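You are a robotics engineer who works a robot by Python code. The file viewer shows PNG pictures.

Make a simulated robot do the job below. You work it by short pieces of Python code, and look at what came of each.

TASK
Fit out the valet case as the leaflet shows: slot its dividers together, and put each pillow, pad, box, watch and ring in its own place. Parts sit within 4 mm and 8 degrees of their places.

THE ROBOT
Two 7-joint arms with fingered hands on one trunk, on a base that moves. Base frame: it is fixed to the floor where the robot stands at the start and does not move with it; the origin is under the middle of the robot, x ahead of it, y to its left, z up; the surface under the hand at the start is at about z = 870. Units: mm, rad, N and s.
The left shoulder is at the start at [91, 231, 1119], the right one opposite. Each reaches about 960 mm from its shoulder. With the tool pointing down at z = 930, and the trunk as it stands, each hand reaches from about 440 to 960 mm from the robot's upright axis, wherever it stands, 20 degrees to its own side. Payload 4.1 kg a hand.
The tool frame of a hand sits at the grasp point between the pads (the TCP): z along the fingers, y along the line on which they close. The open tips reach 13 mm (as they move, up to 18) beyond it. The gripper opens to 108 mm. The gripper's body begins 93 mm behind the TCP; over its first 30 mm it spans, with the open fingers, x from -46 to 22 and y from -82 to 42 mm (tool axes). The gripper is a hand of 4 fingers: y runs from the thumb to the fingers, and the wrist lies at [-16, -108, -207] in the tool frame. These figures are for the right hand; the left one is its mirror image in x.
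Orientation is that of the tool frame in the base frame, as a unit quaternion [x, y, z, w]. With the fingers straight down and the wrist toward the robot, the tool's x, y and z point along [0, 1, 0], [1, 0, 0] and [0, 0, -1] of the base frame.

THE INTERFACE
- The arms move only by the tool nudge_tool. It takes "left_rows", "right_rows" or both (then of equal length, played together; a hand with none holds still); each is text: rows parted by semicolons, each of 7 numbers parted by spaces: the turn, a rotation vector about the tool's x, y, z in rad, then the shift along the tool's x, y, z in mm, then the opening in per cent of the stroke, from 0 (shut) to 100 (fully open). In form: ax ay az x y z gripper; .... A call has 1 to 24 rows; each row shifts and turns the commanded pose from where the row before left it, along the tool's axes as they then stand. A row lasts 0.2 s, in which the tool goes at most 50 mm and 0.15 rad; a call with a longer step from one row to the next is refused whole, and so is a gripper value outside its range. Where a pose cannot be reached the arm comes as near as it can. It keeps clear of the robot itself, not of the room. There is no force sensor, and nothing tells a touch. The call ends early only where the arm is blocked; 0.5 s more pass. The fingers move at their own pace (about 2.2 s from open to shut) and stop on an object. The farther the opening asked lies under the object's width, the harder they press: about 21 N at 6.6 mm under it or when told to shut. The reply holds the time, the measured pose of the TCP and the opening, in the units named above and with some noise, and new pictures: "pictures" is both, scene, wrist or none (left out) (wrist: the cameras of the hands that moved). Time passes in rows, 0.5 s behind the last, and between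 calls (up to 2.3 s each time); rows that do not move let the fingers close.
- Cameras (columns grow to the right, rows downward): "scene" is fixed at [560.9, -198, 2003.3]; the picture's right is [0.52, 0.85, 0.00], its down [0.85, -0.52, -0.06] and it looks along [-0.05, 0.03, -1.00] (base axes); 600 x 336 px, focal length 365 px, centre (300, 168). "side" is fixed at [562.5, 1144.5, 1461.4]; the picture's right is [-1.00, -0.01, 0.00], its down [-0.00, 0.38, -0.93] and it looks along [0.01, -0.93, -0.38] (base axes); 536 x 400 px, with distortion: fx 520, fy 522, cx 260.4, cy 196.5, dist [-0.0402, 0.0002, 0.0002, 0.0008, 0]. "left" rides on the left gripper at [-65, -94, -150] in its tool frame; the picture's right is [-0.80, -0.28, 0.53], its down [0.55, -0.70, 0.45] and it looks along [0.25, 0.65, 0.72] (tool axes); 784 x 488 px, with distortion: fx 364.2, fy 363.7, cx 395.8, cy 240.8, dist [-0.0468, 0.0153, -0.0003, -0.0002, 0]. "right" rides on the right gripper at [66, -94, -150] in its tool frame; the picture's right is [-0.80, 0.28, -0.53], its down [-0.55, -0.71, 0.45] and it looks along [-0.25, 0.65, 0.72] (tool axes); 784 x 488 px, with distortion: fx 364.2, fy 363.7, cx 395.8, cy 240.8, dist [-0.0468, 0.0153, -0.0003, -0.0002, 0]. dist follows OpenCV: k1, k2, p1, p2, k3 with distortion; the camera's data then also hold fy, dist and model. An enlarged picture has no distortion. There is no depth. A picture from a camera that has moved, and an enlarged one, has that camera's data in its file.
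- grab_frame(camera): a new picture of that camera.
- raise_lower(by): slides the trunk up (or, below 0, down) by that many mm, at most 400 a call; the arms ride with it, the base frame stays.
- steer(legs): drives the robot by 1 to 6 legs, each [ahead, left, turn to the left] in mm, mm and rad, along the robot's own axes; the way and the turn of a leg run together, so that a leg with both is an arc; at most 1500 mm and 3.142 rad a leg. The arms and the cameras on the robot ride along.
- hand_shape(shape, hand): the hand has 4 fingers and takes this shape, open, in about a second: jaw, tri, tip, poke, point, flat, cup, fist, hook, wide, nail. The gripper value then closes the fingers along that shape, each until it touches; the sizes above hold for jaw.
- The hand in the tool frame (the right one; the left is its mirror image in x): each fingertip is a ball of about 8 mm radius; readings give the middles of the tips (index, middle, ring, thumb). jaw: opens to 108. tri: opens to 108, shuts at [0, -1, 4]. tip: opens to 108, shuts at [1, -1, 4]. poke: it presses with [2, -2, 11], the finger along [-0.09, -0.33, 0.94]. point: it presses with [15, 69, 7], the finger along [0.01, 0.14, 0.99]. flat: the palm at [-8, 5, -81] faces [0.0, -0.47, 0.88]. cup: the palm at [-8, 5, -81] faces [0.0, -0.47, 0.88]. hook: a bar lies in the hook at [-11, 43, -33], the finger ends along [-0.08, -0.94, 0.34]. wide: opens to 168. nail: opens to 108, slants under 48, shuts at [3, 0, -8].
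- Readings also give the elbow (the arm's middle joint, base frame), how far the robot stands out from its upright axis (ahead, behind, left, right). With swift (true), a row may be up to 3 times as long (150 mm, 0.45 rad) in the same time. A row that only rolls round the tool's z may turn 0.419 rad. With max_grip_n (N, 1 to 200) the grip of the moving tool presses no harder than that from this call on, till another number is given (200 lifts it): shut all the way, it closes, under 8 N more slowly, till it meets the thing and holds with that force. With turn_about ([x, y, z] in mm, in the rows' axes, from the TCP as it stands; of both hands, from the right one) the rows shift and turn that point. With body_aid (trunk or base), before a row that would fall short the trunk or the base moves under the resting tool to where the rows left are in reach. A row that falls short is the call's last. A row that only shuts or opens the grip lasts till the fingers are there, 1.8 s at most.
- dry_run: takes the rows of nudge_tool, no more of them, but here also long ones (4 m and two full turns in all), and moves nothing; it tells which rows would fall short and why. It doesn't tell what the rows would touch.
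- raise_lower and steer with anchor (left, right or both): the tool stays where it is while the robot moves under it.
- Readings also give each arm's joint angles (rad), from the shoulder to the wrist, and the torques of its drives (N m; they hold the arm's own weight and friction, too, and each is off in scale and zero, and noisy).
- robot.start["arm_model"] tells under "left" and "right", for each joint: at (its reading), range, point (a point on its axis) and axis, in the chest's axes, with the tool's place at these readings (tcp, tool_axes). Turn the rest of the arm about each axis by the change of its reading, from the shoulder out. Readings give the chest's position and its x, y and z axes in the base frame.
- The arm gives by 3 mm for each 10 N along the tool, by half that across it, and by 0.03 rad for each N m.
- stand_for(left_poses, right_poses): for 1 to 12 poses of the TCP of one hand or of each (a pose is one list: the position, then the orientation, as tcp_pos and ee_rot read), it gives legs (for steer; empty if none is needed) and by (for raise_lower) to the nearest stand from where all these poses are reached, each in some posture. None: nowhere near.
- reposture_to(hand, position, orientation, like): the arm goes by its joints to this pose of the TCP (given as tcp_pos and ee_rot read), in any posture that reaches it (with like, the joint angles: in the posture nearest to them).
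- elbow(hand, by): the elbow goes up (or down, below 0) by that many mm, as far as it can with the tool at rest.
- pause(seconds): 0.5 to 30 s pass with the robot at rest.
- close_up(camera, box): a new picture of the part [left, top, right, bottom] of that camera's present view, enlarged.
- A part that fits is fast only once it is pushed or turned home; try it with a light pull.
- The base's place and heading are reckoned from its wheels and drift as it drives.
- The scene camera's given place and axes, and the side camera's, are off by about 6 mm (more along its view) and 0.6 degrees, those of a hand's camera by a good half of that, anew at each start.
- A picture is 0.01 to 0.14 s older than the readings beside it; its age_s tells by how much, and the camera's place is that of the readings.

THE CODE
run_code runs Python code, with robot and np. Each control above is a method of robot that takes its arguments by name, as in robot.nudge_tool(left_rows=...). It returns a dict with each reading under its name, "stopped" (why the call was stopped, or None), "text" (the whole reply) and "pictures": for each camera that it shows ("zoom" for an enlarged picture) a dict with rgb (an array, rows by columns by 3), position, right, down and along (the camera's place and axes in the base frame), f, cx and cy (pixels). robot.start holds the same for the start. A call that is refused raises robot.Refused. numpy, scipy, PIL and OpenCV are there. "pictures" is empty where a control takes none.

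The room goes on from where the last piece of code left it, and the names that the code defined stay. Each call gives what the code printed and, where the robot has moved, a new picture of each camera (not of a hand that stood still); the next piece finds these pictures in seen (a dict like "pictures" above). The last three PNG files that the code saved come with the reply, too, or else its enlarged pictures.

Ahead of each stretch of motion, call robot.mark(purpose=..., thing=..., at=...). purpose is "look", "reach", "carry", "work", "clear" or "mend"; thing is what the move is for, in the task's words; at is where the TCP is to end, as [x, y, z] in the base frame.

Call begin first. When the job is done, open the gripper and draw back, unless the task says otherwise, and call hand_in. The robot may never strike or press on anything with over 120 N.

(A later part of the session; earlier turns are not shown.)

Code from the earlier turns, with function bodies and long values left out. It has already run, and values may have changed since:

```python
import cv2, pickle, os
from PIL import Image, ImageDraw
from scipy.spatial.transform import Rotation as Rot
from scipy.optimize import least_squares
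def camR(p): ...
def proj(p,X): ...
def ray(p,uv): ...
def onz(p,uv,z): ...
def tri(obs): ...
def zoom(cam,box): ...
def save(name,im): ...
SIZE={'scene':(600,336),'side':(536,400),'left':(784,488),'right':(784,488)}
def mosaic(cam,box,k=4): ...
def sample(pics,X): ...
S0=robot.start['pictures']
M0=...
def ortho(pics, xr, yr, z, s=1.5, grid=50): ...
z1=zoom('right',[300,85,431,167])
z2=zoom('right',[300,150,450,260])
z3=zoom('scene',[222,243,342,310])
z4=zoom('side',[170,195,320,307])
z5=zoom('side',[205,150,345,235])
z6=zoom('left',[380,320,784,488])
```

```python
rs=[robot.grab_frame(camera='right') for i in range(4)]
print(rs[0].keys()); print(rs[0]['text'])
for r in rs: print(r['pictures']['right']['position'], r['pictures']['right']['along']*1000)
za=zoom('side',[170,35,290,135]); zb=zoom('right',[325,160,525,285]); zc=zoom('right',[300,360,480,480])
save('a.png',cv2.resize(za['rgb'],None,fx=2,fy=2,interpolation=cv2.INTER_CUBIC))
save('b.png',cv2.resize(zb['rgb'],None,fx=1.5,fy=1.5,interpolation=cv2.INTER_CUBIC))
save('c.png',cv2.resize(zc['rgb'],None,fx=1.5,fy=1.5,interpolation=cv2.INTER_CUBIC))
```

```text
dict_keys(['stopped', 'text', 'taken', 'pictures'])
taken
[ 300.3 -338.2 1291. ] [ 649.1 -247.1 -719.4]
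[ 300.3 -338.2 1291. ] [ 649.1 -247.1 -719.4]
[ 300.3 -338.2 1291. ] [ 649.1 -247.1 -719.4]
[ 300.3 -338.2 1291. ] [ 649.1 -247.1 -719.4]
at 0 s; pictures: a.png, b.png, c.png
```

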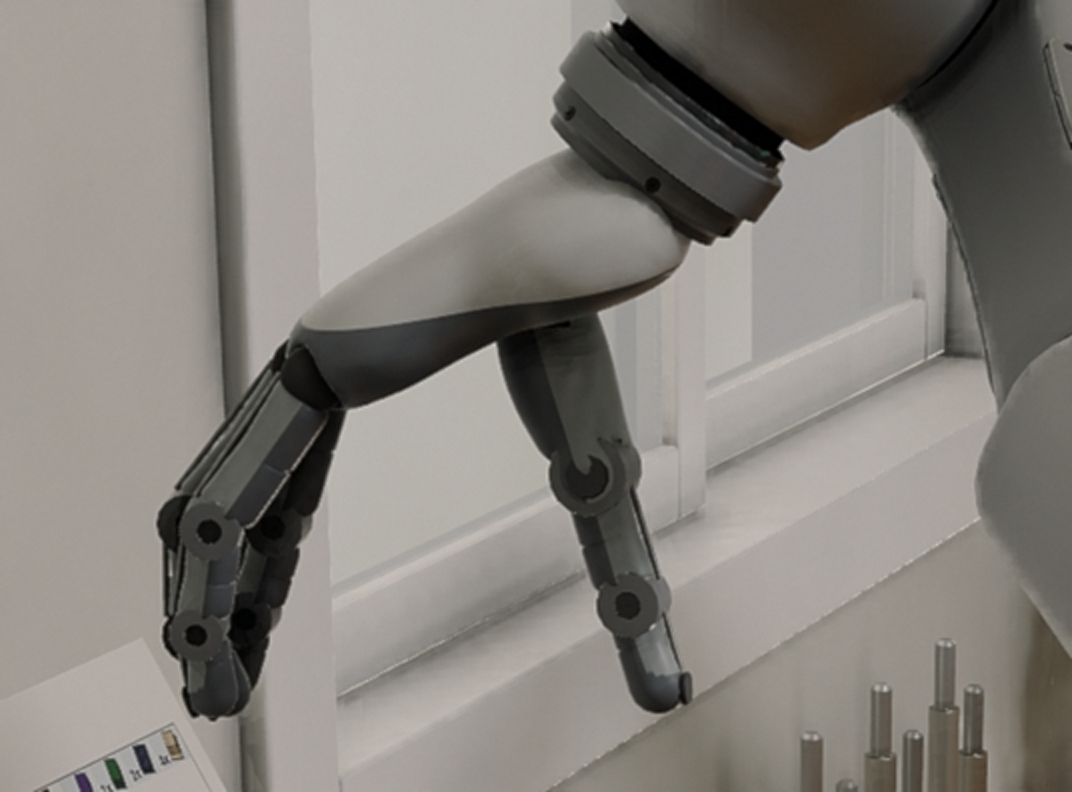

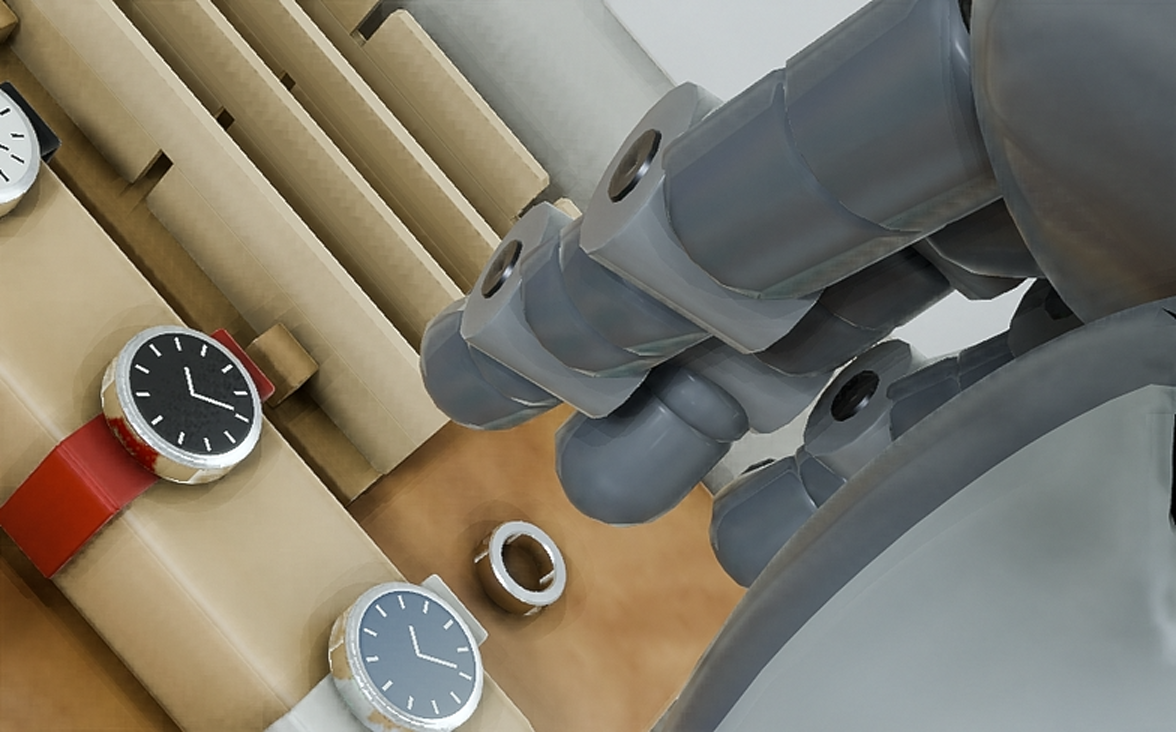

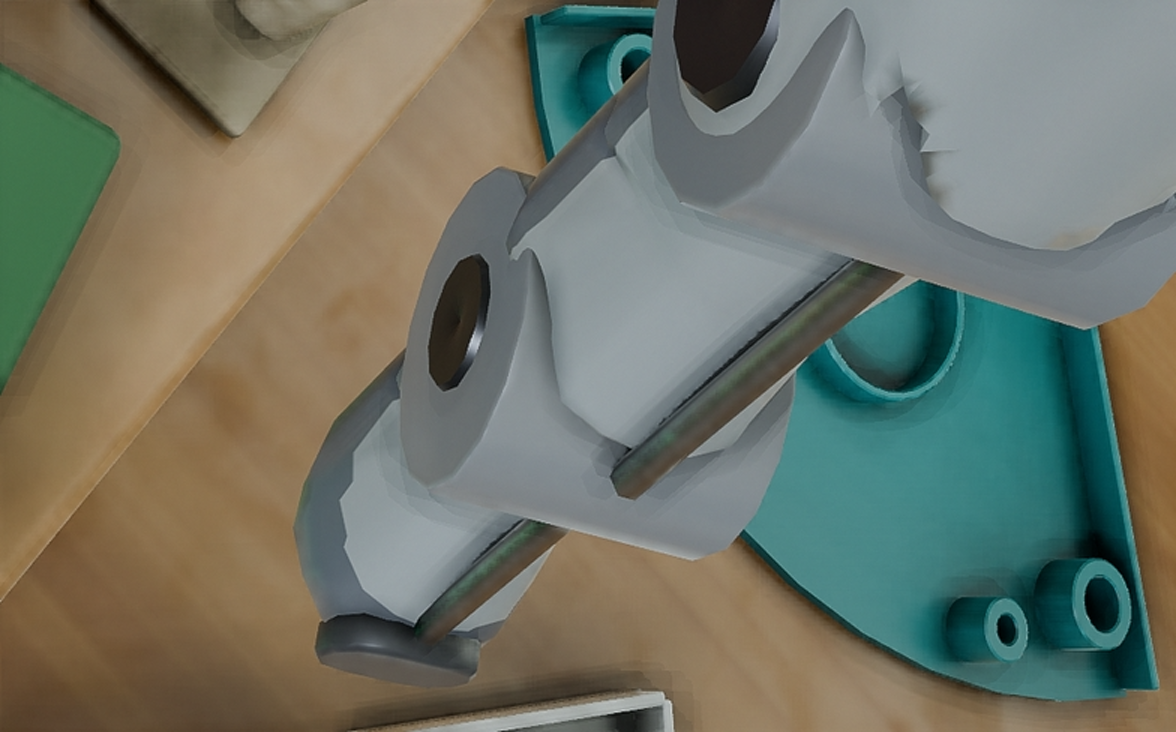

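```python
CORR={c:np.zeros(6) for c in ['scene','side','left','right']}
def fix(p,cam,corr=None):
    if isinstance(p,list): return [fix(q,cam,corr) for q in p]
    c=CORR[cam] if corr is None else corr
    R=camR(p); q=dict(p); q['position']=p['position']+R@c[:3]
    R2=R@Rot.from_rotvec(c[3:]).as_matrix(); q['right'],q['down'],q['along']=R2.T
    return q
OBS=[]  # (feat, cam, snap, R, t, d_cam, sigma_mm)
def addray(feat,cam,snap,p,d,sig=0.6):
    R=camR(p); OBS.append(dict(f=feat,cam=cam,snap=snap,R=R,t=np.array(p['position'],float),d=R.T@d/np.linalg.norm(d),sig=sig))
def addpx(feat,cam,snap,p,uv,sc=1,sig=0.6): addray(feat,cam,snap,p,ray(p,np.array(uv,float)/sc),sig)
def addo(feat,cam,cr,sig=0.8):
    X=np.array([850-cr[1]/1.5,330-cr[0]/1.5,870]); addray(feat,cam,0,S0[cam],X-S0[cam]['position'],sig)
for f,cr in dict(wB=(889,276),wK=(1004,319),wR=(1120,361),wW=(1235,403),gA=(750,679),sA=(987,751),sB=(1275,277),gB=(88,249),leaf=(774,282),p1br=(783,334),p2br=(935,381),p2fr=(889,508),p3fl=(957,562),p3fr=(1047,590),p3br=(1086,461),p4fl=(1112,599),cBR=(664,288),cFR=(530,608),pg1b=(670,494),pg1f=(646,560),pg2b=(916,646),pg2f=(892,713),p1bl=(695,304)).items(): addo(f,'scene',cr)
for f,cr in dict(wB=(866,195),wK=(993,241),wR=(1121,287),wW=(1249,333),gA=(747,671),sA=(987,743),sB=(1280,260),leaf=(773,271),p1br=(782,324),p2br=(934,371),p2fr=(889,499),p3fl=(956,553),p3fr=(1048,582),p3br=(1088,451),p4fl=(1113,593),cBR=(620,213),pg1b=(627,440),pg1f=(602,510),pg2b=(896,605),pg2f=(871,676)).items(): addo(f,'right',cr)
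for f,uv in dict(wB=(217,346),wK=(295,280),wR=(367,218),wW=(431,160),gA=(923,553),pg1b=(591,494),pg1f=(711,513),pg2b=(831,337),pg2f=(942,352),cBR=(211,506),cFR=(820,613)).items(): addpx(f,'side',0,z5,uv,2,0.8)
for f,uv in dict(gB=(272,745)).items(): addpx(f,'side',0,z4,uv,2,0.8)
for f,uv in dict(cBR=(813,294),leaf=(996,208),p1bl=(874,313),p1br=(1111,286)).items(): addpx(f,'left',0,z6,uv,1.5,0.6)
addpx('gB','left',0,S0['left'],(372,466),1,1.5)
def toolT(r,h): return Rot.from_quat(r[h+'_ee_rot']).as_matrix(), np.array(r[h+'_tcp_pos'],float)
KNOWN={}
for h in ['left','right']:
    R,t=toolT(robot.start,h)
    for n,tp in zip(['i','m','r','t'],robot.start[h+'_fingertips']): KNOWN[h[0]+n+'0']=t+R@np.array(tp)
def vcam(p,X,half,px=260,up=None):
    # virtual pinhole at p's place, looking at X
    a=np.asarray(X,float)-p['position']; D=np.linalg.norm(a); a/=D
    dn=np.array(p['down'],float) if up is None else -np.asarray(up,float)
    r=np.cross(dn,a); r/=np.linalg.norm(r); dn=np.cross(a,r)
    hx,hy=(half,half) if np.isscalar(half) else half
    s=px/2/hx; W=px; H=int(round(2*hy*s))
    return dict(position=np.array(p['position'],float),right=r,down=dn,along=a,f=D*s,cx=W/2,cy=H/2,W=W,H=H)
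def render(pics,v):
    u,w=np.meshgrid(np.arange(v['W'])+0.5,np.arange(v['H'])+0.5)
    X=v['position']+100*(v['along']+((u-v['cx'])/v['f'])[...,None]*v['right']+((w-v['cy'])/v['f'])[...,None]*v['down'])
    return np.ascontiguousarray(np.clip(sample(pics,X),0,255).astype(np.uint8))
def ball(im,v,X,r=8,col=(255,0,0)):
    uv=proj(v,X); d=np.linalg.norm(np.asarray(X)-v['position'])
    cv2.circle(im,tuple(np.round((uv-0.5)*16).astype(int)),int(16*r*v['f']/d),col,1,cv2.LINE_AA,4)
def zoom_at(cam,base,X,k=6):
    W,H=SIZE[cam]; uv=proj(fix(base,cam),X); w,h=W/k,H/k
    x0=min(max(uv[0]-w/2,0),W-w); y0=min(max(uv[1]-h/2,0),H-h)
    return zoom(cam,[x0,y0,x0+w,y0+h])
tiles=[];VT={}
for cam,f in [('right','rm0'),('right','rt0'),('left','lm0'),('left','lt0'),('side','lm0'),('side','lt0'),('scene','lm0'),('scene','rt0')]:
    zz=zoom_at(cam,S0[cam],KNOWN[f],4); v=vcam(zz,KNOWN[f],36,360); im=render(zz,v)
    for g in KNOWN:
        if g[0]==f[0]: ball(im,v,KNOWN[g])
    VT[cam,f]=v; tiles.append(im)
save('a.png',np.vstack([np.hstack(tiles[:4]),np.hstack(tiles[4:])]))
```

```text
at 0 s; pictures: a.png
```

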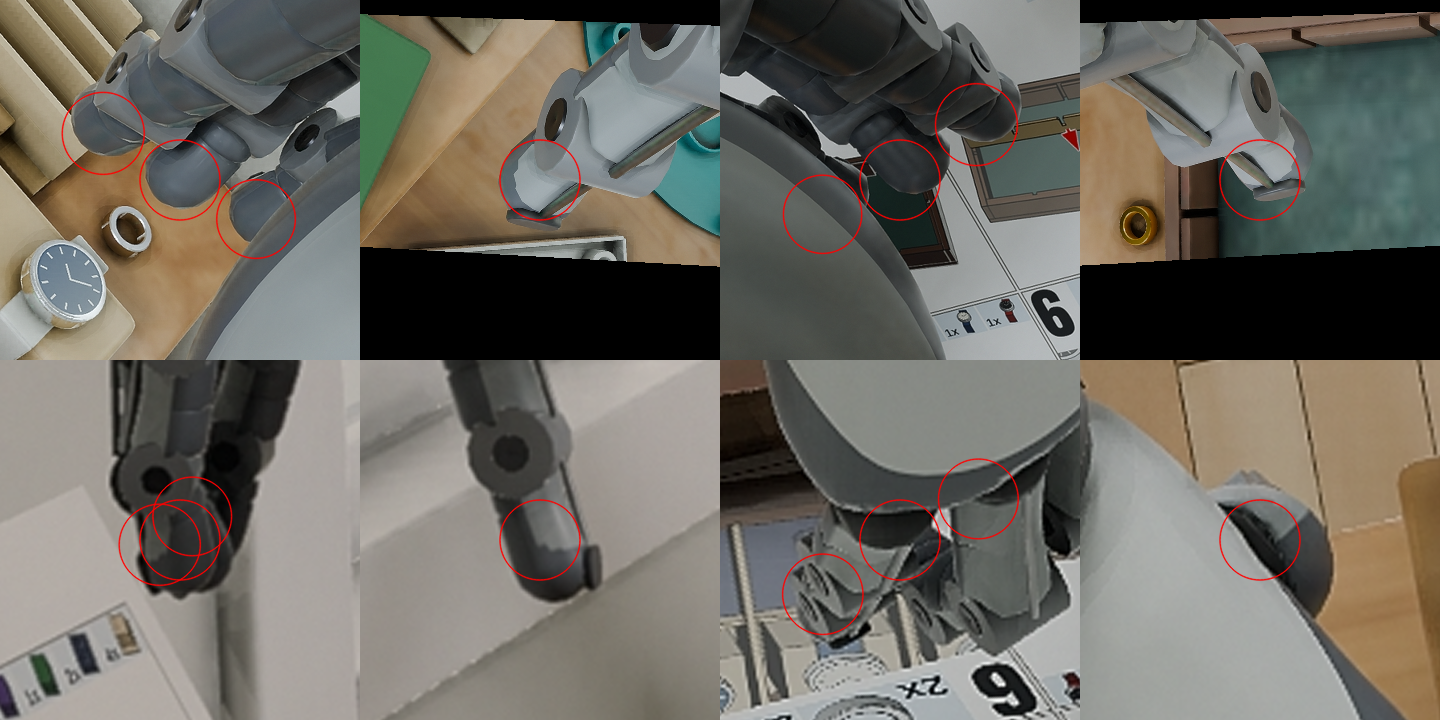

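```python
for cam,vf,f,uv in [('right','rm0','ri0',(107,120)),('right','rm0','rm0',(183,171)),('right','rm0','rr0',(266,208)),('right','rt0','rt0',(179,175)),('left','lm0','li0',(264,105)),('left','lm0','lm0',(193,158)),('left','lt0','lt0',(192,160)),('side','lt0','lt0',(193,204))]:
    v=VT[cam,vf]; addray(f,cam,0,S0[cam],ray(v,uv),0.9)
PTS={}; SNAP={}
FLAT={}  # feature -> (group, dz)
def ba(verbose=True):
    global PTS,SNAP,GZ
    cams=['scene','side','left','right']
    cnt={}
    for o in OBS: cnt.setdefault(o['f'],[]).append(o)
    feats=[f for f in cnt if f not in KNOWN and (len(cnt[f])>1 or f in FLAT)]
    obs=[o for o in OBS if o['f'] in feats or o['f'] in KNOWN]
    snaps=sorted({(o['cam'],o['snap']) for o in obs if o['cam'] in('left','right')})
    groups=sorted({FLAT[f][0] for f in feats if f in FLAT})
    X0=[]
    for f in feats:
        A=np.eye(3)*1e-6; b=1e-6*np.array([600,-200,890.])
        for o in cnt[f]:
            d=o['R']@o['d']; M=np.eye(3)-np.outer(d,d); A+=M; b+=M@o['t']
        X0.append(np.linalg.solve(A,b))
    x0=np.concatenate([np.zeros(24+6*len(snaps)),np.full(len(groups),880.),np.ravel(X0)])
    n1=24+6*len(snaps); n2=n1+len(groups)
    ci=np.array([cams.index(o['cam']) for o in obs]); si=np.array([snaps.index((o['cam'],o['snap'])) if (o['cam'],o['snap']) in snaps else -1 for o in obs])
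    Rs=np.array([o['R'] for o in obs]); ts=np.array([o['t'] for o in obs]); ds=np.array([o['d'] for o in obs]); sg=np.array([o['sig'] for o in obs])
    kn=list(KNOWN); fi=np.array([feats.index(o['f']) if o['f'] in feats else len(feats)+kn.index(o['f']) for o in obs]); KX=np.array([KNOWN[k] for k in kn])
    pri=np.array([[4,4,7,.007,.007,.007]]*2+[[2.5,2.5,3.5,.004,.004,.004]]*2)
    fl=[(feats.index(f),groups.index(FLAT[f][0]),FLAT[f][1]) for f in feats if f in FLAT]
    def parts(x):
        C=x[:24].reshape(4,6); Sn=np.vstack([x[24:n1].reshape(-1,6),np.zeros((1,6))]); X=np.vstack([x[n2:].reshape(-1,3),KX])
        c=C[ci]+Sn[si]
        d=np.einsum('nij,nj->ni',Rs,Rot.from_rotvec(c[:,3:]).apply(ds)); t=ts+np.einsum('nij,nj->ni',Rs,c[:,:3])
        e=X[fi]-t; e=e-d*np.sum(e*d,1)[:,None]
        return C,Sn,X,e
    def res(x):
        C,Sn,X,e=parts(x)
        return np.concatenate([(e/sg[:,None]).ravel(),(C/pri).ravel(),(Sn[:-1]/np.array([.4,.4,.4,.0013,.0013,.0013])).ravel(),[(X[i,2]-x[n1+g]-dz)/0.3 for i,g,dz in fl]])
    s=least_squares(res,x0,x_scale='jac',loss='soft_l1',f_scale=2)
    C,Sn,X,e=parts(s.x)
    for c,v in zip(cams,C): CORR[c]=v
    PTS=dict(zip(feats,X)); SNAP=dict(zip(snaps,Sn)); GZ=dict(zip(groups,s.x[n1:n2]))
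    sd=np.sqrt(np.diag(np.linalg.inv(s.jac.T@s.jac)))
    if verbose:
        for i,c in enumerate(cams): print(c,CORR[c][:3],np.degrees(CORR[c][3:]),'sd',sd[6*i:6*i+3])
        print('rms',np.sqrt((e**2).sum(1).mean()),GZ)
        for o,ee in zip(obs,e):
            if np.linalg.norm(ee)>1.6*o['sig']+0.3: print('  big',o['f'],o['cam'],o['snap'],ee)
    return dict(zip(feats,sd[n2:].reshape(-1,3)))
for f in ['p1br','p1bl','p2br','p2fr','p3fl','p3fr','p3br','p4fl']: FLAT[f]=('pbase',0)
for f in ['wB','wK','wR','wW']: FLAT[f]=('dial',0)
for f in ['gA','gB','sA','sB']: FLAT[f]=('ring',0)
for f in ['pg1b','pg1f','pg2b','pg2f']: FLAT[f]=('peg',0)
for f in ['cBR','cFR']: FLAT[f]=('rim',0)
sd=ba()
for f,X in PTS.items(): print(f,X,sd[f])
```

```text
scene [ 3.18 -1.3   4.04] [-0.18 -0.25 -0.13] sd [3.54 3.45 2.71]
side [-1.84 -2.62 -7.19] [ 0.04 -0.01 -0.05] sd [2.64 2.52 5.15]
left [-2.1   2.56 -3.69] [-0.22  0.05  0.11] sd [0.95 1.08 1.54]
right [-0.25  1.97  2.86] [-0.05 -0.1  -0.08] sd [0.83 0.91 1.31]
rms 0.6040800436035264 {'dial': np.float64(924.712980922465), 'pbase': np.float64(873.7855796645487), 'peg': np.float64(922.2979313388175), 'rim': np.float64(919.4320871253665), 'ring': np.float64(878.239898375001)}
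wB [ 661.39 -260.91  924.62] [1.17 1.06 1.45]
wK [ 634.73 -333.84  924.67] [1.17 1.04 1.46]
wR [ 608.26 -407.42  924.74] [1.2  1.1  1.46]
wW [ 582.16 -480.77  924.82] [1.24 1.24 1.47]
gA [ 399.67 -173.51  878.22] [1.01 1.21 1.52]
sA [ 352.68 -329.59  878.24] [1.13 1.11 1.54]
sB [ 665.87 -519.01  878.22] [1.54 1.41 1.53]
gB [681.87 262.47 878.28] [1.39 2.06 1.51]
leaf [ 662.2  -188.44  873.09] [1.22 1.14 2.1 ]
p1br [ 627.52 -194.76  873.78] [1.14 1.13 1.71]
p2br [ 596.79 -294.73  873.78] [1.22 1.08 1.72]
p2fr [ 512.8  -264.92  873.79] [1.09 1.08 1.72]
p3fl [ 477.3  -309.46  873.81] [1.09 1.07 1.72]
p3fr [ 458.67 -369.46  873.79] [1.11 1.11 1.72]
p3br [ 544.28 -395.31  873.8 ] [1.21 1.14 1.72]
p4fl [ 452.21 -412.35  873.75] [1.17 1.18 1.72]
cBR [ 654.46 -117.3   919.5 ] [1.04 1.1  1.43]
cFR [450.28 -33.76 919.36] [1.06 1.45 1.44]
pg1b [ 522.65 -122.65  922.32] [0.98 1.21 1.4 ]
pg1f [ 481.56 -107.82  922.28] [0.96 1.25 1.4 ]
pg2b [ 426.88 -278.49  922.3 ] [0.97 1.06 1.41]
pg2f [ 385.38 -263.71  922.29] [0.99 1.07 1.42]
p1bl [ 648.52 -135.39  873.78] [1.21 1.13 1.73]
at 0 s; pictures: none, as the robot has not moved
```

```python
def frame(c,yawdeg):
    a=np.radians(yawdeg); return dict(o=np.array([c[0],c[1],0.]),R=np.array([[np.cos(a),-np.sin(a),0],[np.sin(a),np.cos(a),0],[0,0,1]]),yaw=yawdeg)
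def W(F,p): return F['o']+np.asarray(p,float)@F['R'].T
def L(F,X): return (np.asarray(X,float)-F['o'])@F['R']
def plane(pics,F,ax,val,r1,r2,s=4,tick=10):
    # ax 'z': up=u (r1), left=v (r2); ax 'u': up=z (r1), left=v (r2); ax 'v': up=z (r1), left=u (r2)
    a=r1[1]-(np.arange(int((r1[1]-r1[0])*s))+0.5)/s; b=r2[1]-(np.arange(int((r2[1]-r2[0])*s))+0.5)/s
    A,B=np.meshgrid(a,b,indexing='ij'); V=np.full(A.shape,float(val))
    P=np.stack({'z':[A,B,V],'u':[V,B,A],'v':[B,V,A]}[ax],-1)
    im=np.ascontiguousarray(np.clip(sample(pics,W(F,P)),0,255).astype(np.uint8))
    if tick:
        st=1 if tick*s>=34 else 2
        for x in np.arange(np.ceil(r1[0]/tick)*tick,r1[1],tick):
            r=int((r1[1]-x)*s); cv2.line(im,(0,r),(6,r),(255,255,0),1)
            if (x/tick)%st==0: cv2.putText(im,str(int(x)),(8,r+4),0,0.38,(255,255,0),1,cv2.LINE_AA)
            for y in np.arange(np.ceil(r2[0]/tick)*tick,r2[1],tick):
                c=int((r2[1]-y)*s); cv2.drawMarker(im,(c,r),(0,255,255),cv2.MARKER_CROSS,2,1)
        for y in np.arange(np.ceil(r2[0]/tick)*tick,r2[1],tick):
            c=int((r2[1]-y)*s); cv2.line(im,(c,0),(c,6),(255,255,0),1)
            if (y/tick)%st==0: cv2.putText(im,str(int(y)),(c-12,18),0,0.38,(255,255,0),1,cv2.LINE_AA)
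    return im
def gam(im,g=0.7): return (255*(np.asarray(im)/255.)**g).astype(np.uint8)
def vs(ims):
    w=max(i.shape[1] for i in ims); return np.vstack([np.pad(i,((0,4),(0,w-i.shape[1]),(0,0))) for i in ims])
def hs(ims):
    h=max(i.shape[0] for i in ims); return np.hstack([np.pad(i,((0,h-i.shape[0]),(0,4),(0,0))) for i in ims])
F0={c:fix(M0[c],c) for c in M0}
cm=(PTS['cBR']+PTS['cFR'])/2
FC=frame(cm[:2]+153*np.array([np.sin(np.radians(22.2)),np.cos(np.radians(22.2))]),-22.2)
print(FC)
save('a.png',gam(plane(F0['scene'],FC,'z',919.4,(-125,125),(-170,170),4)))
save('b.png',gam(plane(F0['left'],FC,'z',919.4,(-40,125),(-170,170),4)))
save('c.png',gam(plane(F0['side'],FC,'z',919.4,(-125,125),(-170,170),4)))
```

```text
{'o': array([610.18,  66.13,   0.  ]), 'R': array([[ 0.93,  0.38,  0.  ],
       [-0.38,  0.93,  0.  ],
       [ 0.  ,  0.  ,  1.  ]]), 'yaw': -22.2}
at 0 s; pictures: a.png, b.png, c.png
```

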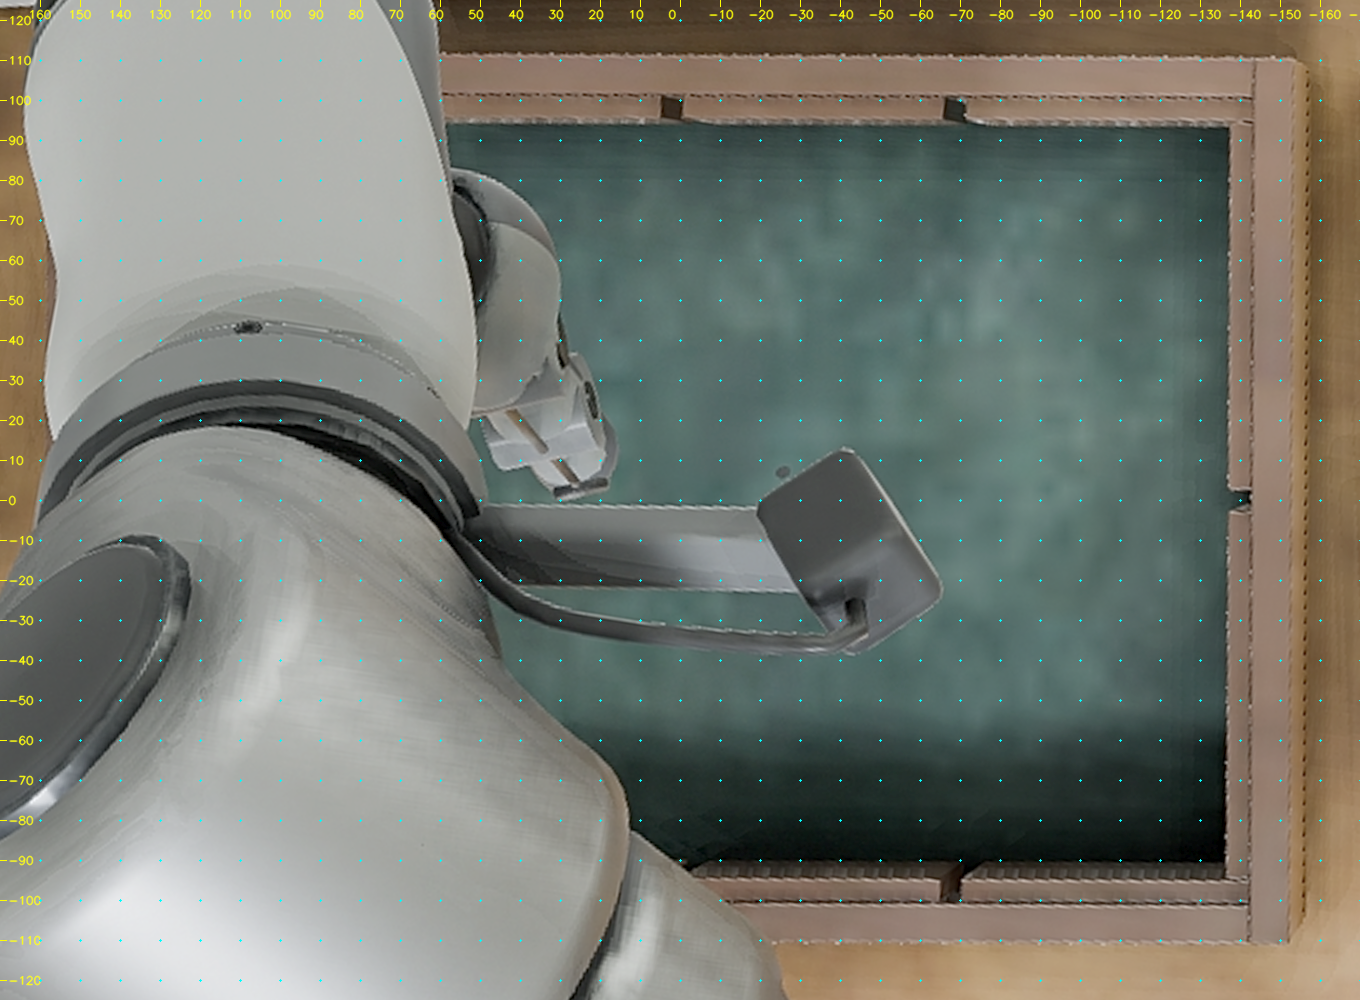

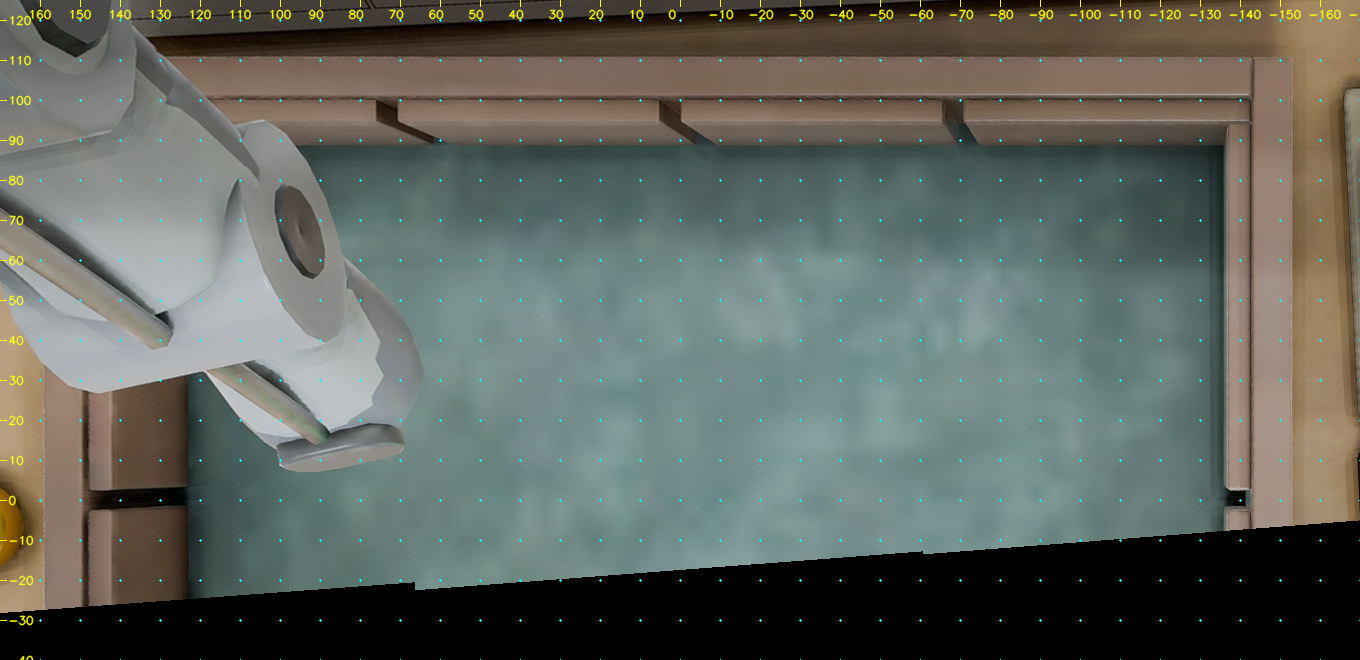

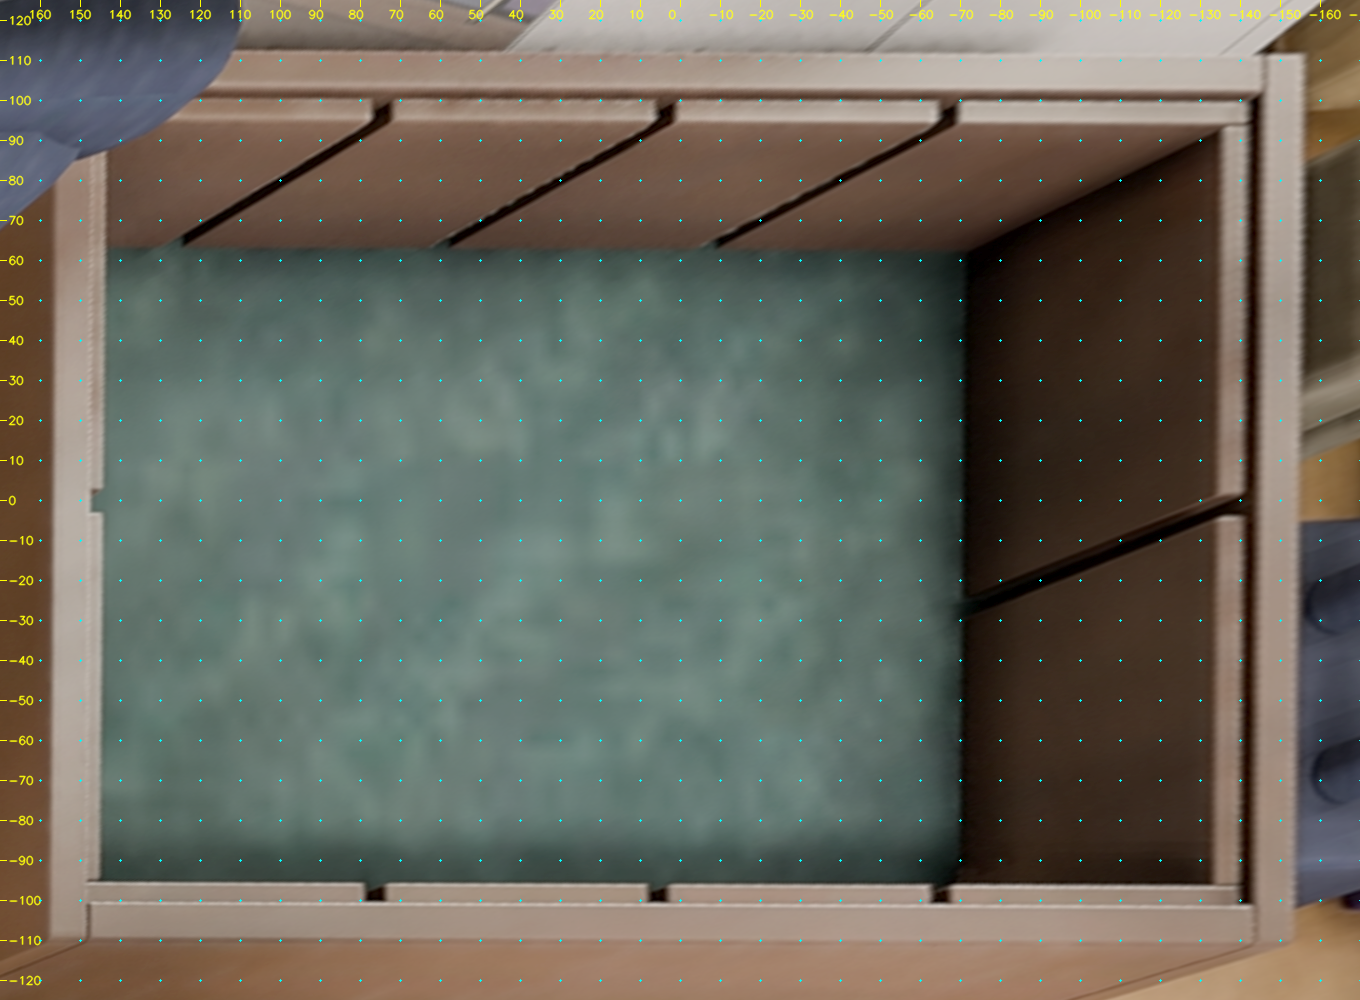

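```python
FC=frame(W(FC,[0.2,2.6,0])[:2],-22.2)
FR=frame((735,-398),-19.8)
save('a.png',vs([gam(plane(F0['scene'],FR,'z',915,(-70,75),(-160,160),4)),gam(plane(F0['right'],FR,'z',915,(-70,75),(-160,160),4))]))
```

```text
at 0 s; pictures: a.png
```

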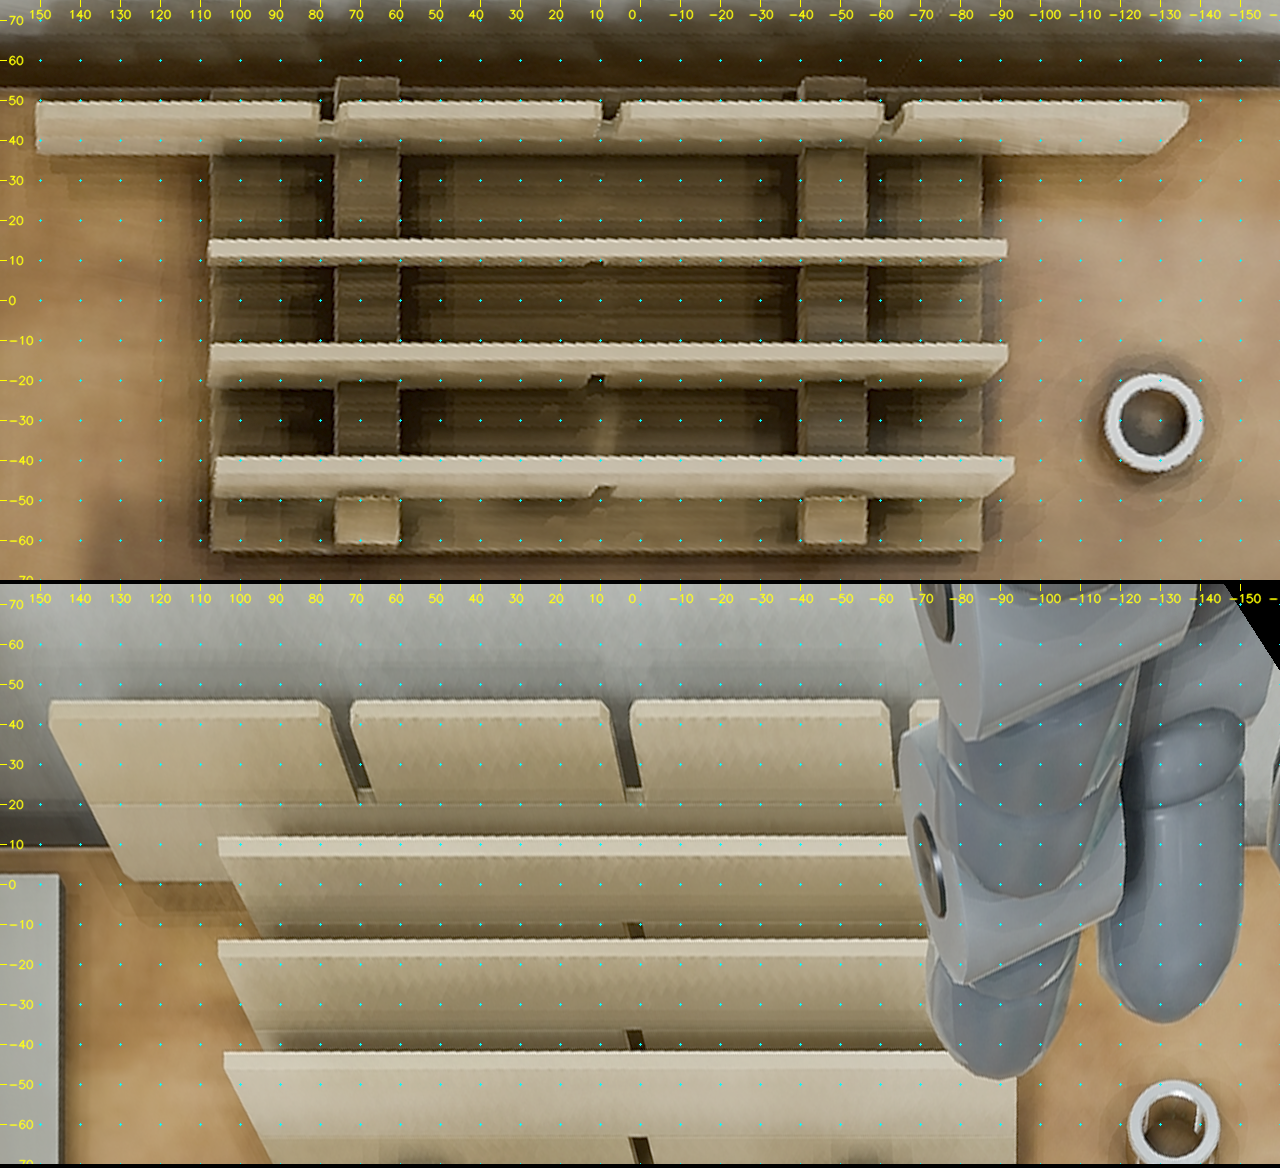

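```python
zr=zoom('right',[400,0,784,240]); zs=zoom('scene',[130,240,301,336]); zd=zoom('side',[170,60,330,180])
save('a.png',zr['rgb']); save('b.png',cv2.resize(zs['rgb'],None,fx=1.5,fy=1.5)); save('c.png',cv2.resize(zd['rgb'],None,fx=2,fy=2))
```

```text
at 0 s; pictures: a.png, b.png, c.png
```

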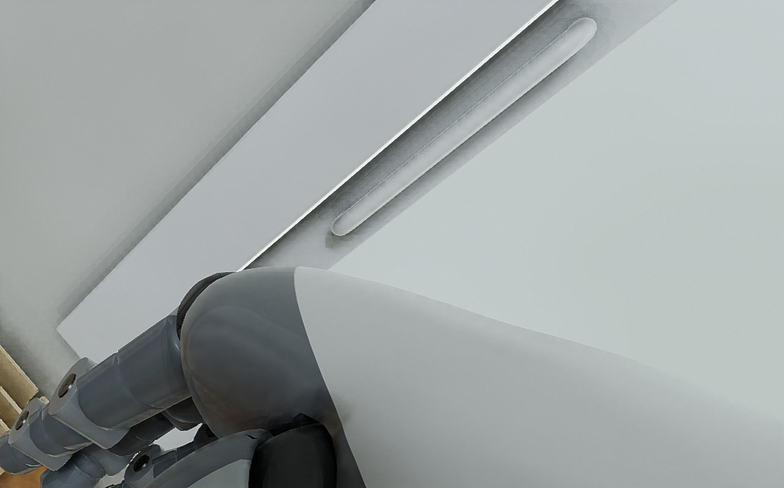

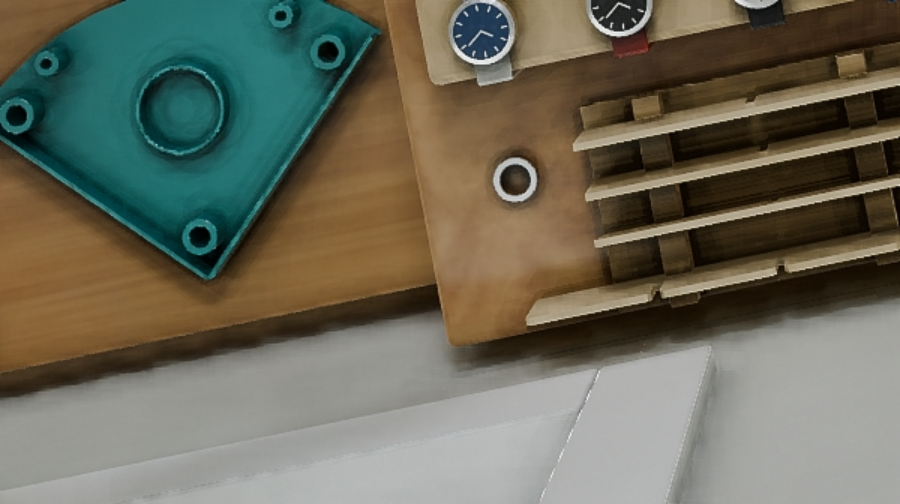

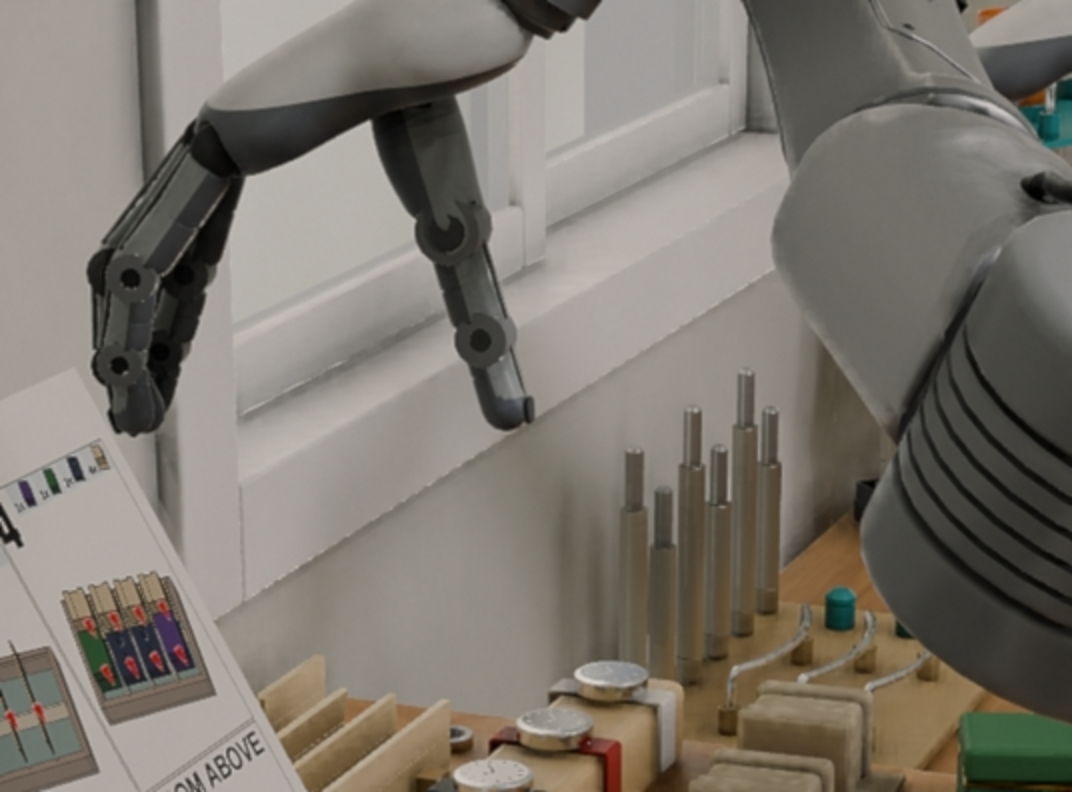

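```python
def T(obs): return tri([(fix(p,c),np.array(uv,float)/s) for p,c,uv,s in obs])
X,e=T([(zr,'right',(56,329),1),(zs,'scene',(711,347),1.5)]); print('window corner',X,L(FR,X),e)
X,e=T([(zd,'side',(244,601),2),(zs,'scene',(598,369),1.5)]); print('window joint',X,L(FR,X),e)
X,e=T([(S0['side'],'side',(181,115),1),(S0['scene'],'scene',(340,287),1),(S0['left'],'left',(668,-2),1)]); print('leaflet TR',X,L(FC,X),e)
X,e=T([(S0['side'],'side',(81,162),1),(S0['scene'],'scene',(513,251),1)]); print('leaflet TL',X,L(FC,X),e)
X,e=T([(S0['side'],'side',(177,206),1),(S0['scene'],'scene',(532,120),1)]); print('blanket',X,e)
ims=[gam(plane(F0['right'],FR,'u',46.7,(865,925),(-100,160),5)),
gam(plane(F0['right'],FR,'u',-42.5,(865,925),(-100,160),5)),
gam(plane(F0['side'],FC,'v',-139.7,(865,935),(-125,125),5)),
gam(plane(F0['side'],FC,'v',155.7,(865,935),(-125,125),5))]
save('a.png',vs(ims))
```

```text
window corner [ 790.06 -453.16  950.55] [ 70.49 -33.25 950.55] [0.24095382121159017, 0.2409538212115222]
window joint [ 768.53 -510.86  951.9 ] [ 69.77 -94.83 951.9 ] [0.2415829109256401, 0.2415829109255358]
leaflet TR [ 800.03 -235.41 1138.67] [ 289.52 -210.05 1138.67] [1.9360367116594939, 1.7751854036102976, 1.385404098801253]
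leaflet TL [ 942.54  153.14 1133.66] [ 274.65  203.54 1133.66] [0.24670790666211234, 0.24670790666201167]
blanket [ 709.78  364.91 1128.55] [2.1719109385422866, 2.1719109385421396]
at 0 s; pictures: a.png
```

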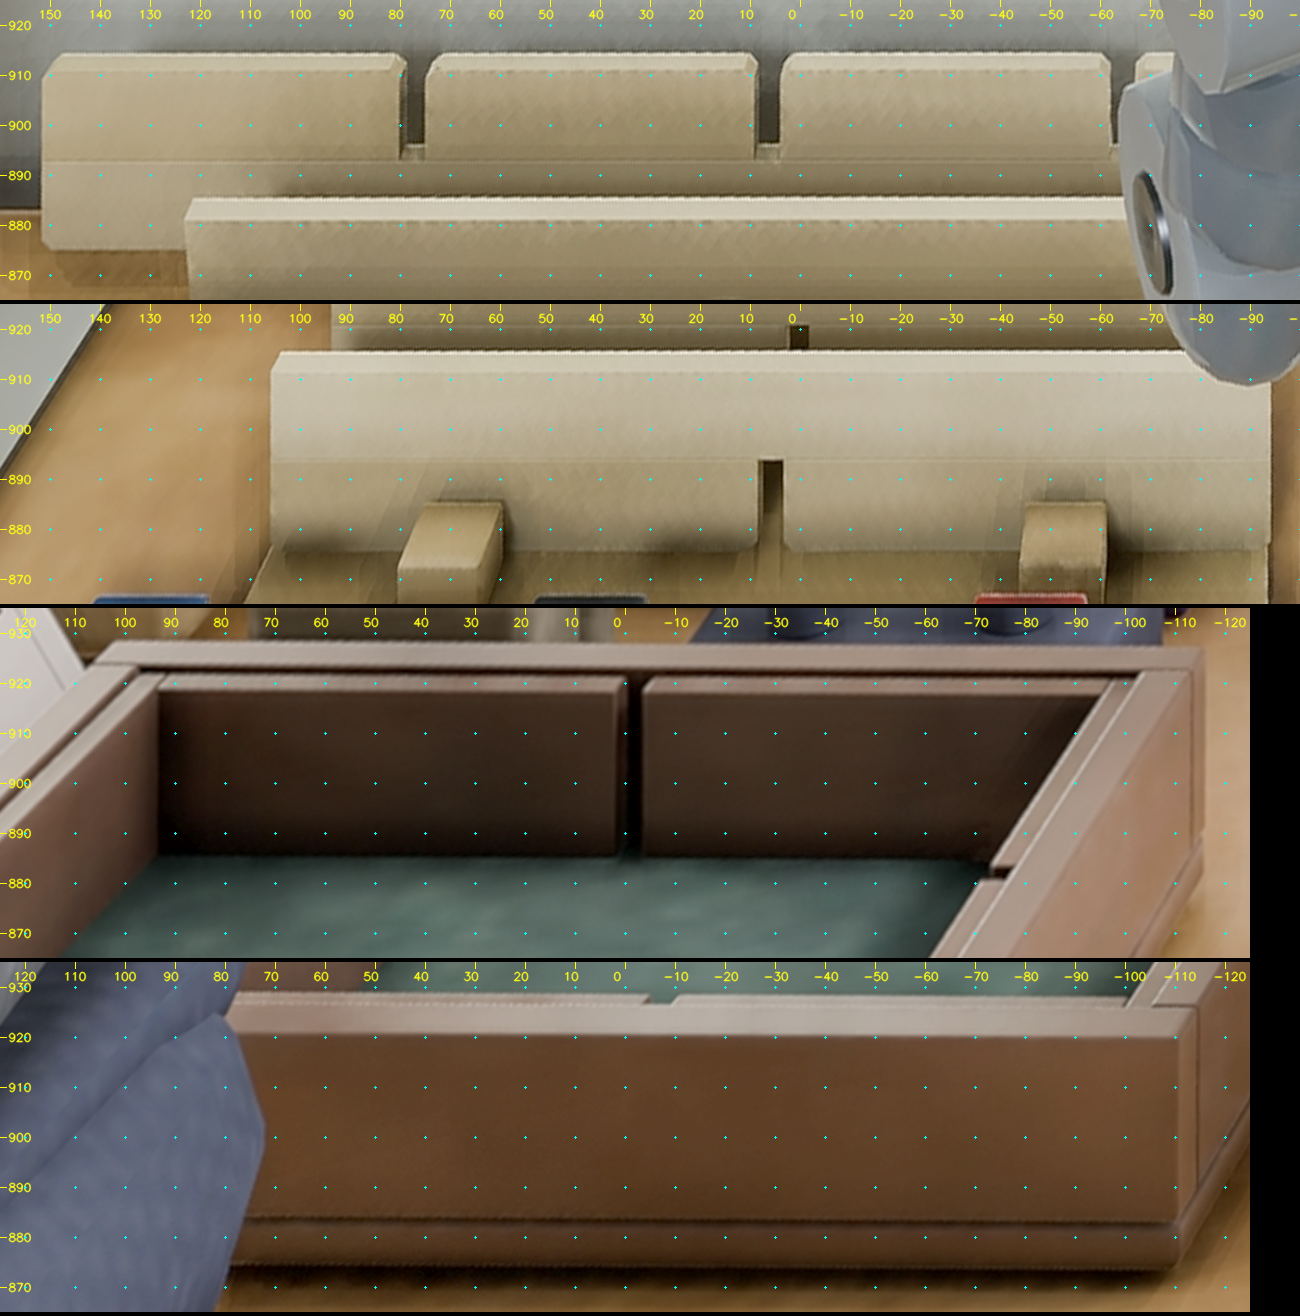

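```python
from scipy.spatial.transform import Slerp
R_DOWN=np.array([[0,1,0],[1,0,0],[0,0,-1.]]).T
def ori(yaw,tilt=0,roll=0):
    # yaw: heading of tool y (deg); tilt>0: hand leans back toward its wrist; roll about tool y
    return Rot.from_euler('z',yaw,degrees=True).as_matrix()@R_DOWN@Rot.from_euler('x',-tilt,degrees=True).as_matrix()@Rot.from_euler('y',roll,degrees=True).as_matrix()
print(ori(0,10))
CMD={h:[toolT(robot.start,h)[1],toolT(robot.start,h)[0],100.] for h in ['left','right']}
LAST=robot.start
def plan(start,wps,vmax=45,wmax=0.135,acc=14,vend=6,blend=35,n=None,v0=8):
    # wps: list of (pos,R,grip[,speed limit mm/row for the leg]); corners are rounded
    P=[np.array(start[0],float)]+[np.array(w[0],float) for w in wps]; Rs=[start[1]]+[w[1] for w in wps]
    G=[w[2] for w in wps]; V=[w[3] if len(w)>3 else vmax for w in wps]
    rv=[Rot.from_matrix(Rs[i].T@Rs[i+1]).magnitude() for i in range(len(wps))]
    ln=np.array([max(np.linalg.norm(P[i+1]-P[i]),rv[i]*vmax/wmax,1e-3) for i in range(len(wps))]); S=np.r_[0,np.cumsum(ln)]
    sl=Slerp(S,Rot.from_matrix(np.array(Rs)))
    def lin(s): return np.array([np.interp(s,S,[p[k] for p in P]) for k in range(3)])
    bl=blend if not np.isscalar(blend) else [blend]*(len(wps)-1)
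    def pos(s):
        for i in range(1,len(wps)):
            b=min(bl[i-1],ln[i-1]/2,ln[i]/2)
            if b>0 and abs(s-S[i])<b:
                t=(s-S[i]+b)/(2*b); return (1-t)**2*lin(S[i]-b)+2*t*(1-t)*P[i]+t*t*lin(S[i]+b)
        return lin(s)
    ss=np.linspace(0,S[-1],600); ds=ss[1]-ss[0]; seg=np.clip(np.searchsorted(S,ss,side='right')-1,0,len(wps)-1)
    v=np.array(V,float)[seg]; v[0]=min(v[0],v0); v[-1]=min(v[-1],vend)
    for i in range(1,600): v[i]=min(v[i],np.sqrt(v[i-1]**2+2*acc*ds))
    for i in range(598,-1,-1): v[i]=min(v[i],np.sqrt(v[i+1]**2+2*acc*ds))
    t=np.r_[0,np.cumsum(ds/((v[1:]+v[:-1])/2))]
    N=max(int(np.ceil(t[-1]-1e-6)),n or 1)
    out=[]
    for s in np.interp(np.linspace(0,t[-1],N+1)[1:],t,ss):
        s=min(s,S[-1]); k=int(np.clip(np.searchsorted(S,s-1e-9)-1,0,len(wps)-1))
        out.append([pos(s),sl(s).as_matrix(),G[k]])
    return out
def torows(start,poses):
    p,R=np.array(start[0]),start[1]; rows=[]
    for q,Q,g in poses:
        a=np.round(Rot.from_matrix(R.T@Q).as_rotvec(),5); d=np.round(R.T@(q-p),3)
        rows.append(' '.join('%.5f'%x for x in a)+' '+' '.join('%.3f'%x for x in d)+' %.1f'%g)
        p=p+R@d; R=R@Rot.from_rotvec(a).as_matrix()
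    return '; '.join(rows)
def status(r,hands=('right',)):
    for h in hands:
        R,t=toolT(r,h); e=Rot.from_matrix(R@CMD[h][1].T).as_rotvec()
        print(h,'t',r['t'],'tcp',t,'err',t-CMD[h][0],'rot err deg',np.degrees(e),'w',r[h+'_grip_width'],'stopped',r['stopped'])
        print('   tips',r[h+'_fingertips'],'q',r[h+'_joint angles'],'elbow',r[h+'_elbow'],'tau',r[h+'_joint torques'],'chest z',r['chest position'][2])
def run(quiet=False,**kw):
    global LAST
    hands=[h for h in ['left','right'] if h in kw]; ps={h:list(kw.pop(h)) for h in hands}
    N=max(len(p) for p in ps.values())
    for h in hands: ps[h]+= [ps[h][-1]]*(N-len(ps[h]))
    for i in range(0,N,24):
        args={h+'_rows':torows(CMD[h],ps[h][i:i+24]) for h in hands}
        r=robot.nudge_tool(**args,**kw); LAST=r
        for h in hands: CMD[h]=list(ps[h][i:i+24][-1])
        if r['stopped']:
            print(r['text']); raise RuntimeError('stopped: %s'%r['stopped'])
    if not quiet: status(r,hands)
    return r
def dry(h,poses,start=None):
    return robot.dry_run(**{h+'_rows':torows(CMD[h] if start is None else start,poses)})['text']
RL=ori(-82); camL=W(FC,[0,384,1355]); pL=camL-RL@np.array([-65,-94,-150.]); print(pL,L(FC,pL))
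plL=plan(CMD['left'],[(pL,RL,100)]); print(len(plL),dry('left',plL))
Rr=ori(-19.8,10)
seq=[[W(FR,[0,45,985]),Rr,12],[W(FR,[48,45,905]),Rr,12],[W(FR,[30,45,975]),Rr,0],[W(FR,[-150,60,990]),ori(-21),0],[W(FC,[0,38,970]),ori(-22.2),0],[W(FC,[0,38,912]),ori(-22.2),0],[W(FC,[0,38,970]),ori(-22.2),10],[W(FR,[-150,7,990]),ori(-19.8),10],[W(FR,[-41,7,905]),ori(-19.8),10],[W(FR,[-41,7,990]),ori(-19.8),10],[W(FC,[0,71,990]),ori(67.8),0],[W(FC,[0,71,912]),ori(67.8),0]]
print(dry('right',seq))
```

```text
[[ 0.    0.98  0.17]
 [ 1.    0.    0.  ]
 [ 0.    0.17 -0.98]]
[ 833.88  339.96 1205.  ] [ 103.46  335.45 1205.  ]
13 left hand would fall short: row 10, 11, 12, 13 (row 10: the arm is stretched; short by 36.0 mm and 0.14 rad; no clear posture reaches the last pose from here; it does with the base 100.0 mm ahead and 0.0 to the left and the trunk moved by 300.0; with body_aid the robot looks for a place from which the rows are in reach)
left fingertips at the last pose, as now bent (base frame): [[833.0, 279.0, 1202.0], [851.0, 282.0, 1202.0], [869.0, 284.0, 1206.0], [831.0, 402.0, 1204.0]]
right hand would fall short: row 11, 12 (row 11: joint 7 at its end (1 is at the shoulder); short by 88.0 mm and 0.262 rad; another posture of the arm reaches the last pose; with body_aid the robot looks for a place from which the rows are in reach)
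right fingertips at the last pose, as now bent (base frame): [[652.0, 195.0, 910.0], [670.0, 189.0, 910.0], [687.0, 182.0, 914.0], [621.0, 76.0, 912.0]]
at 0 s; pictures: scene, side
```

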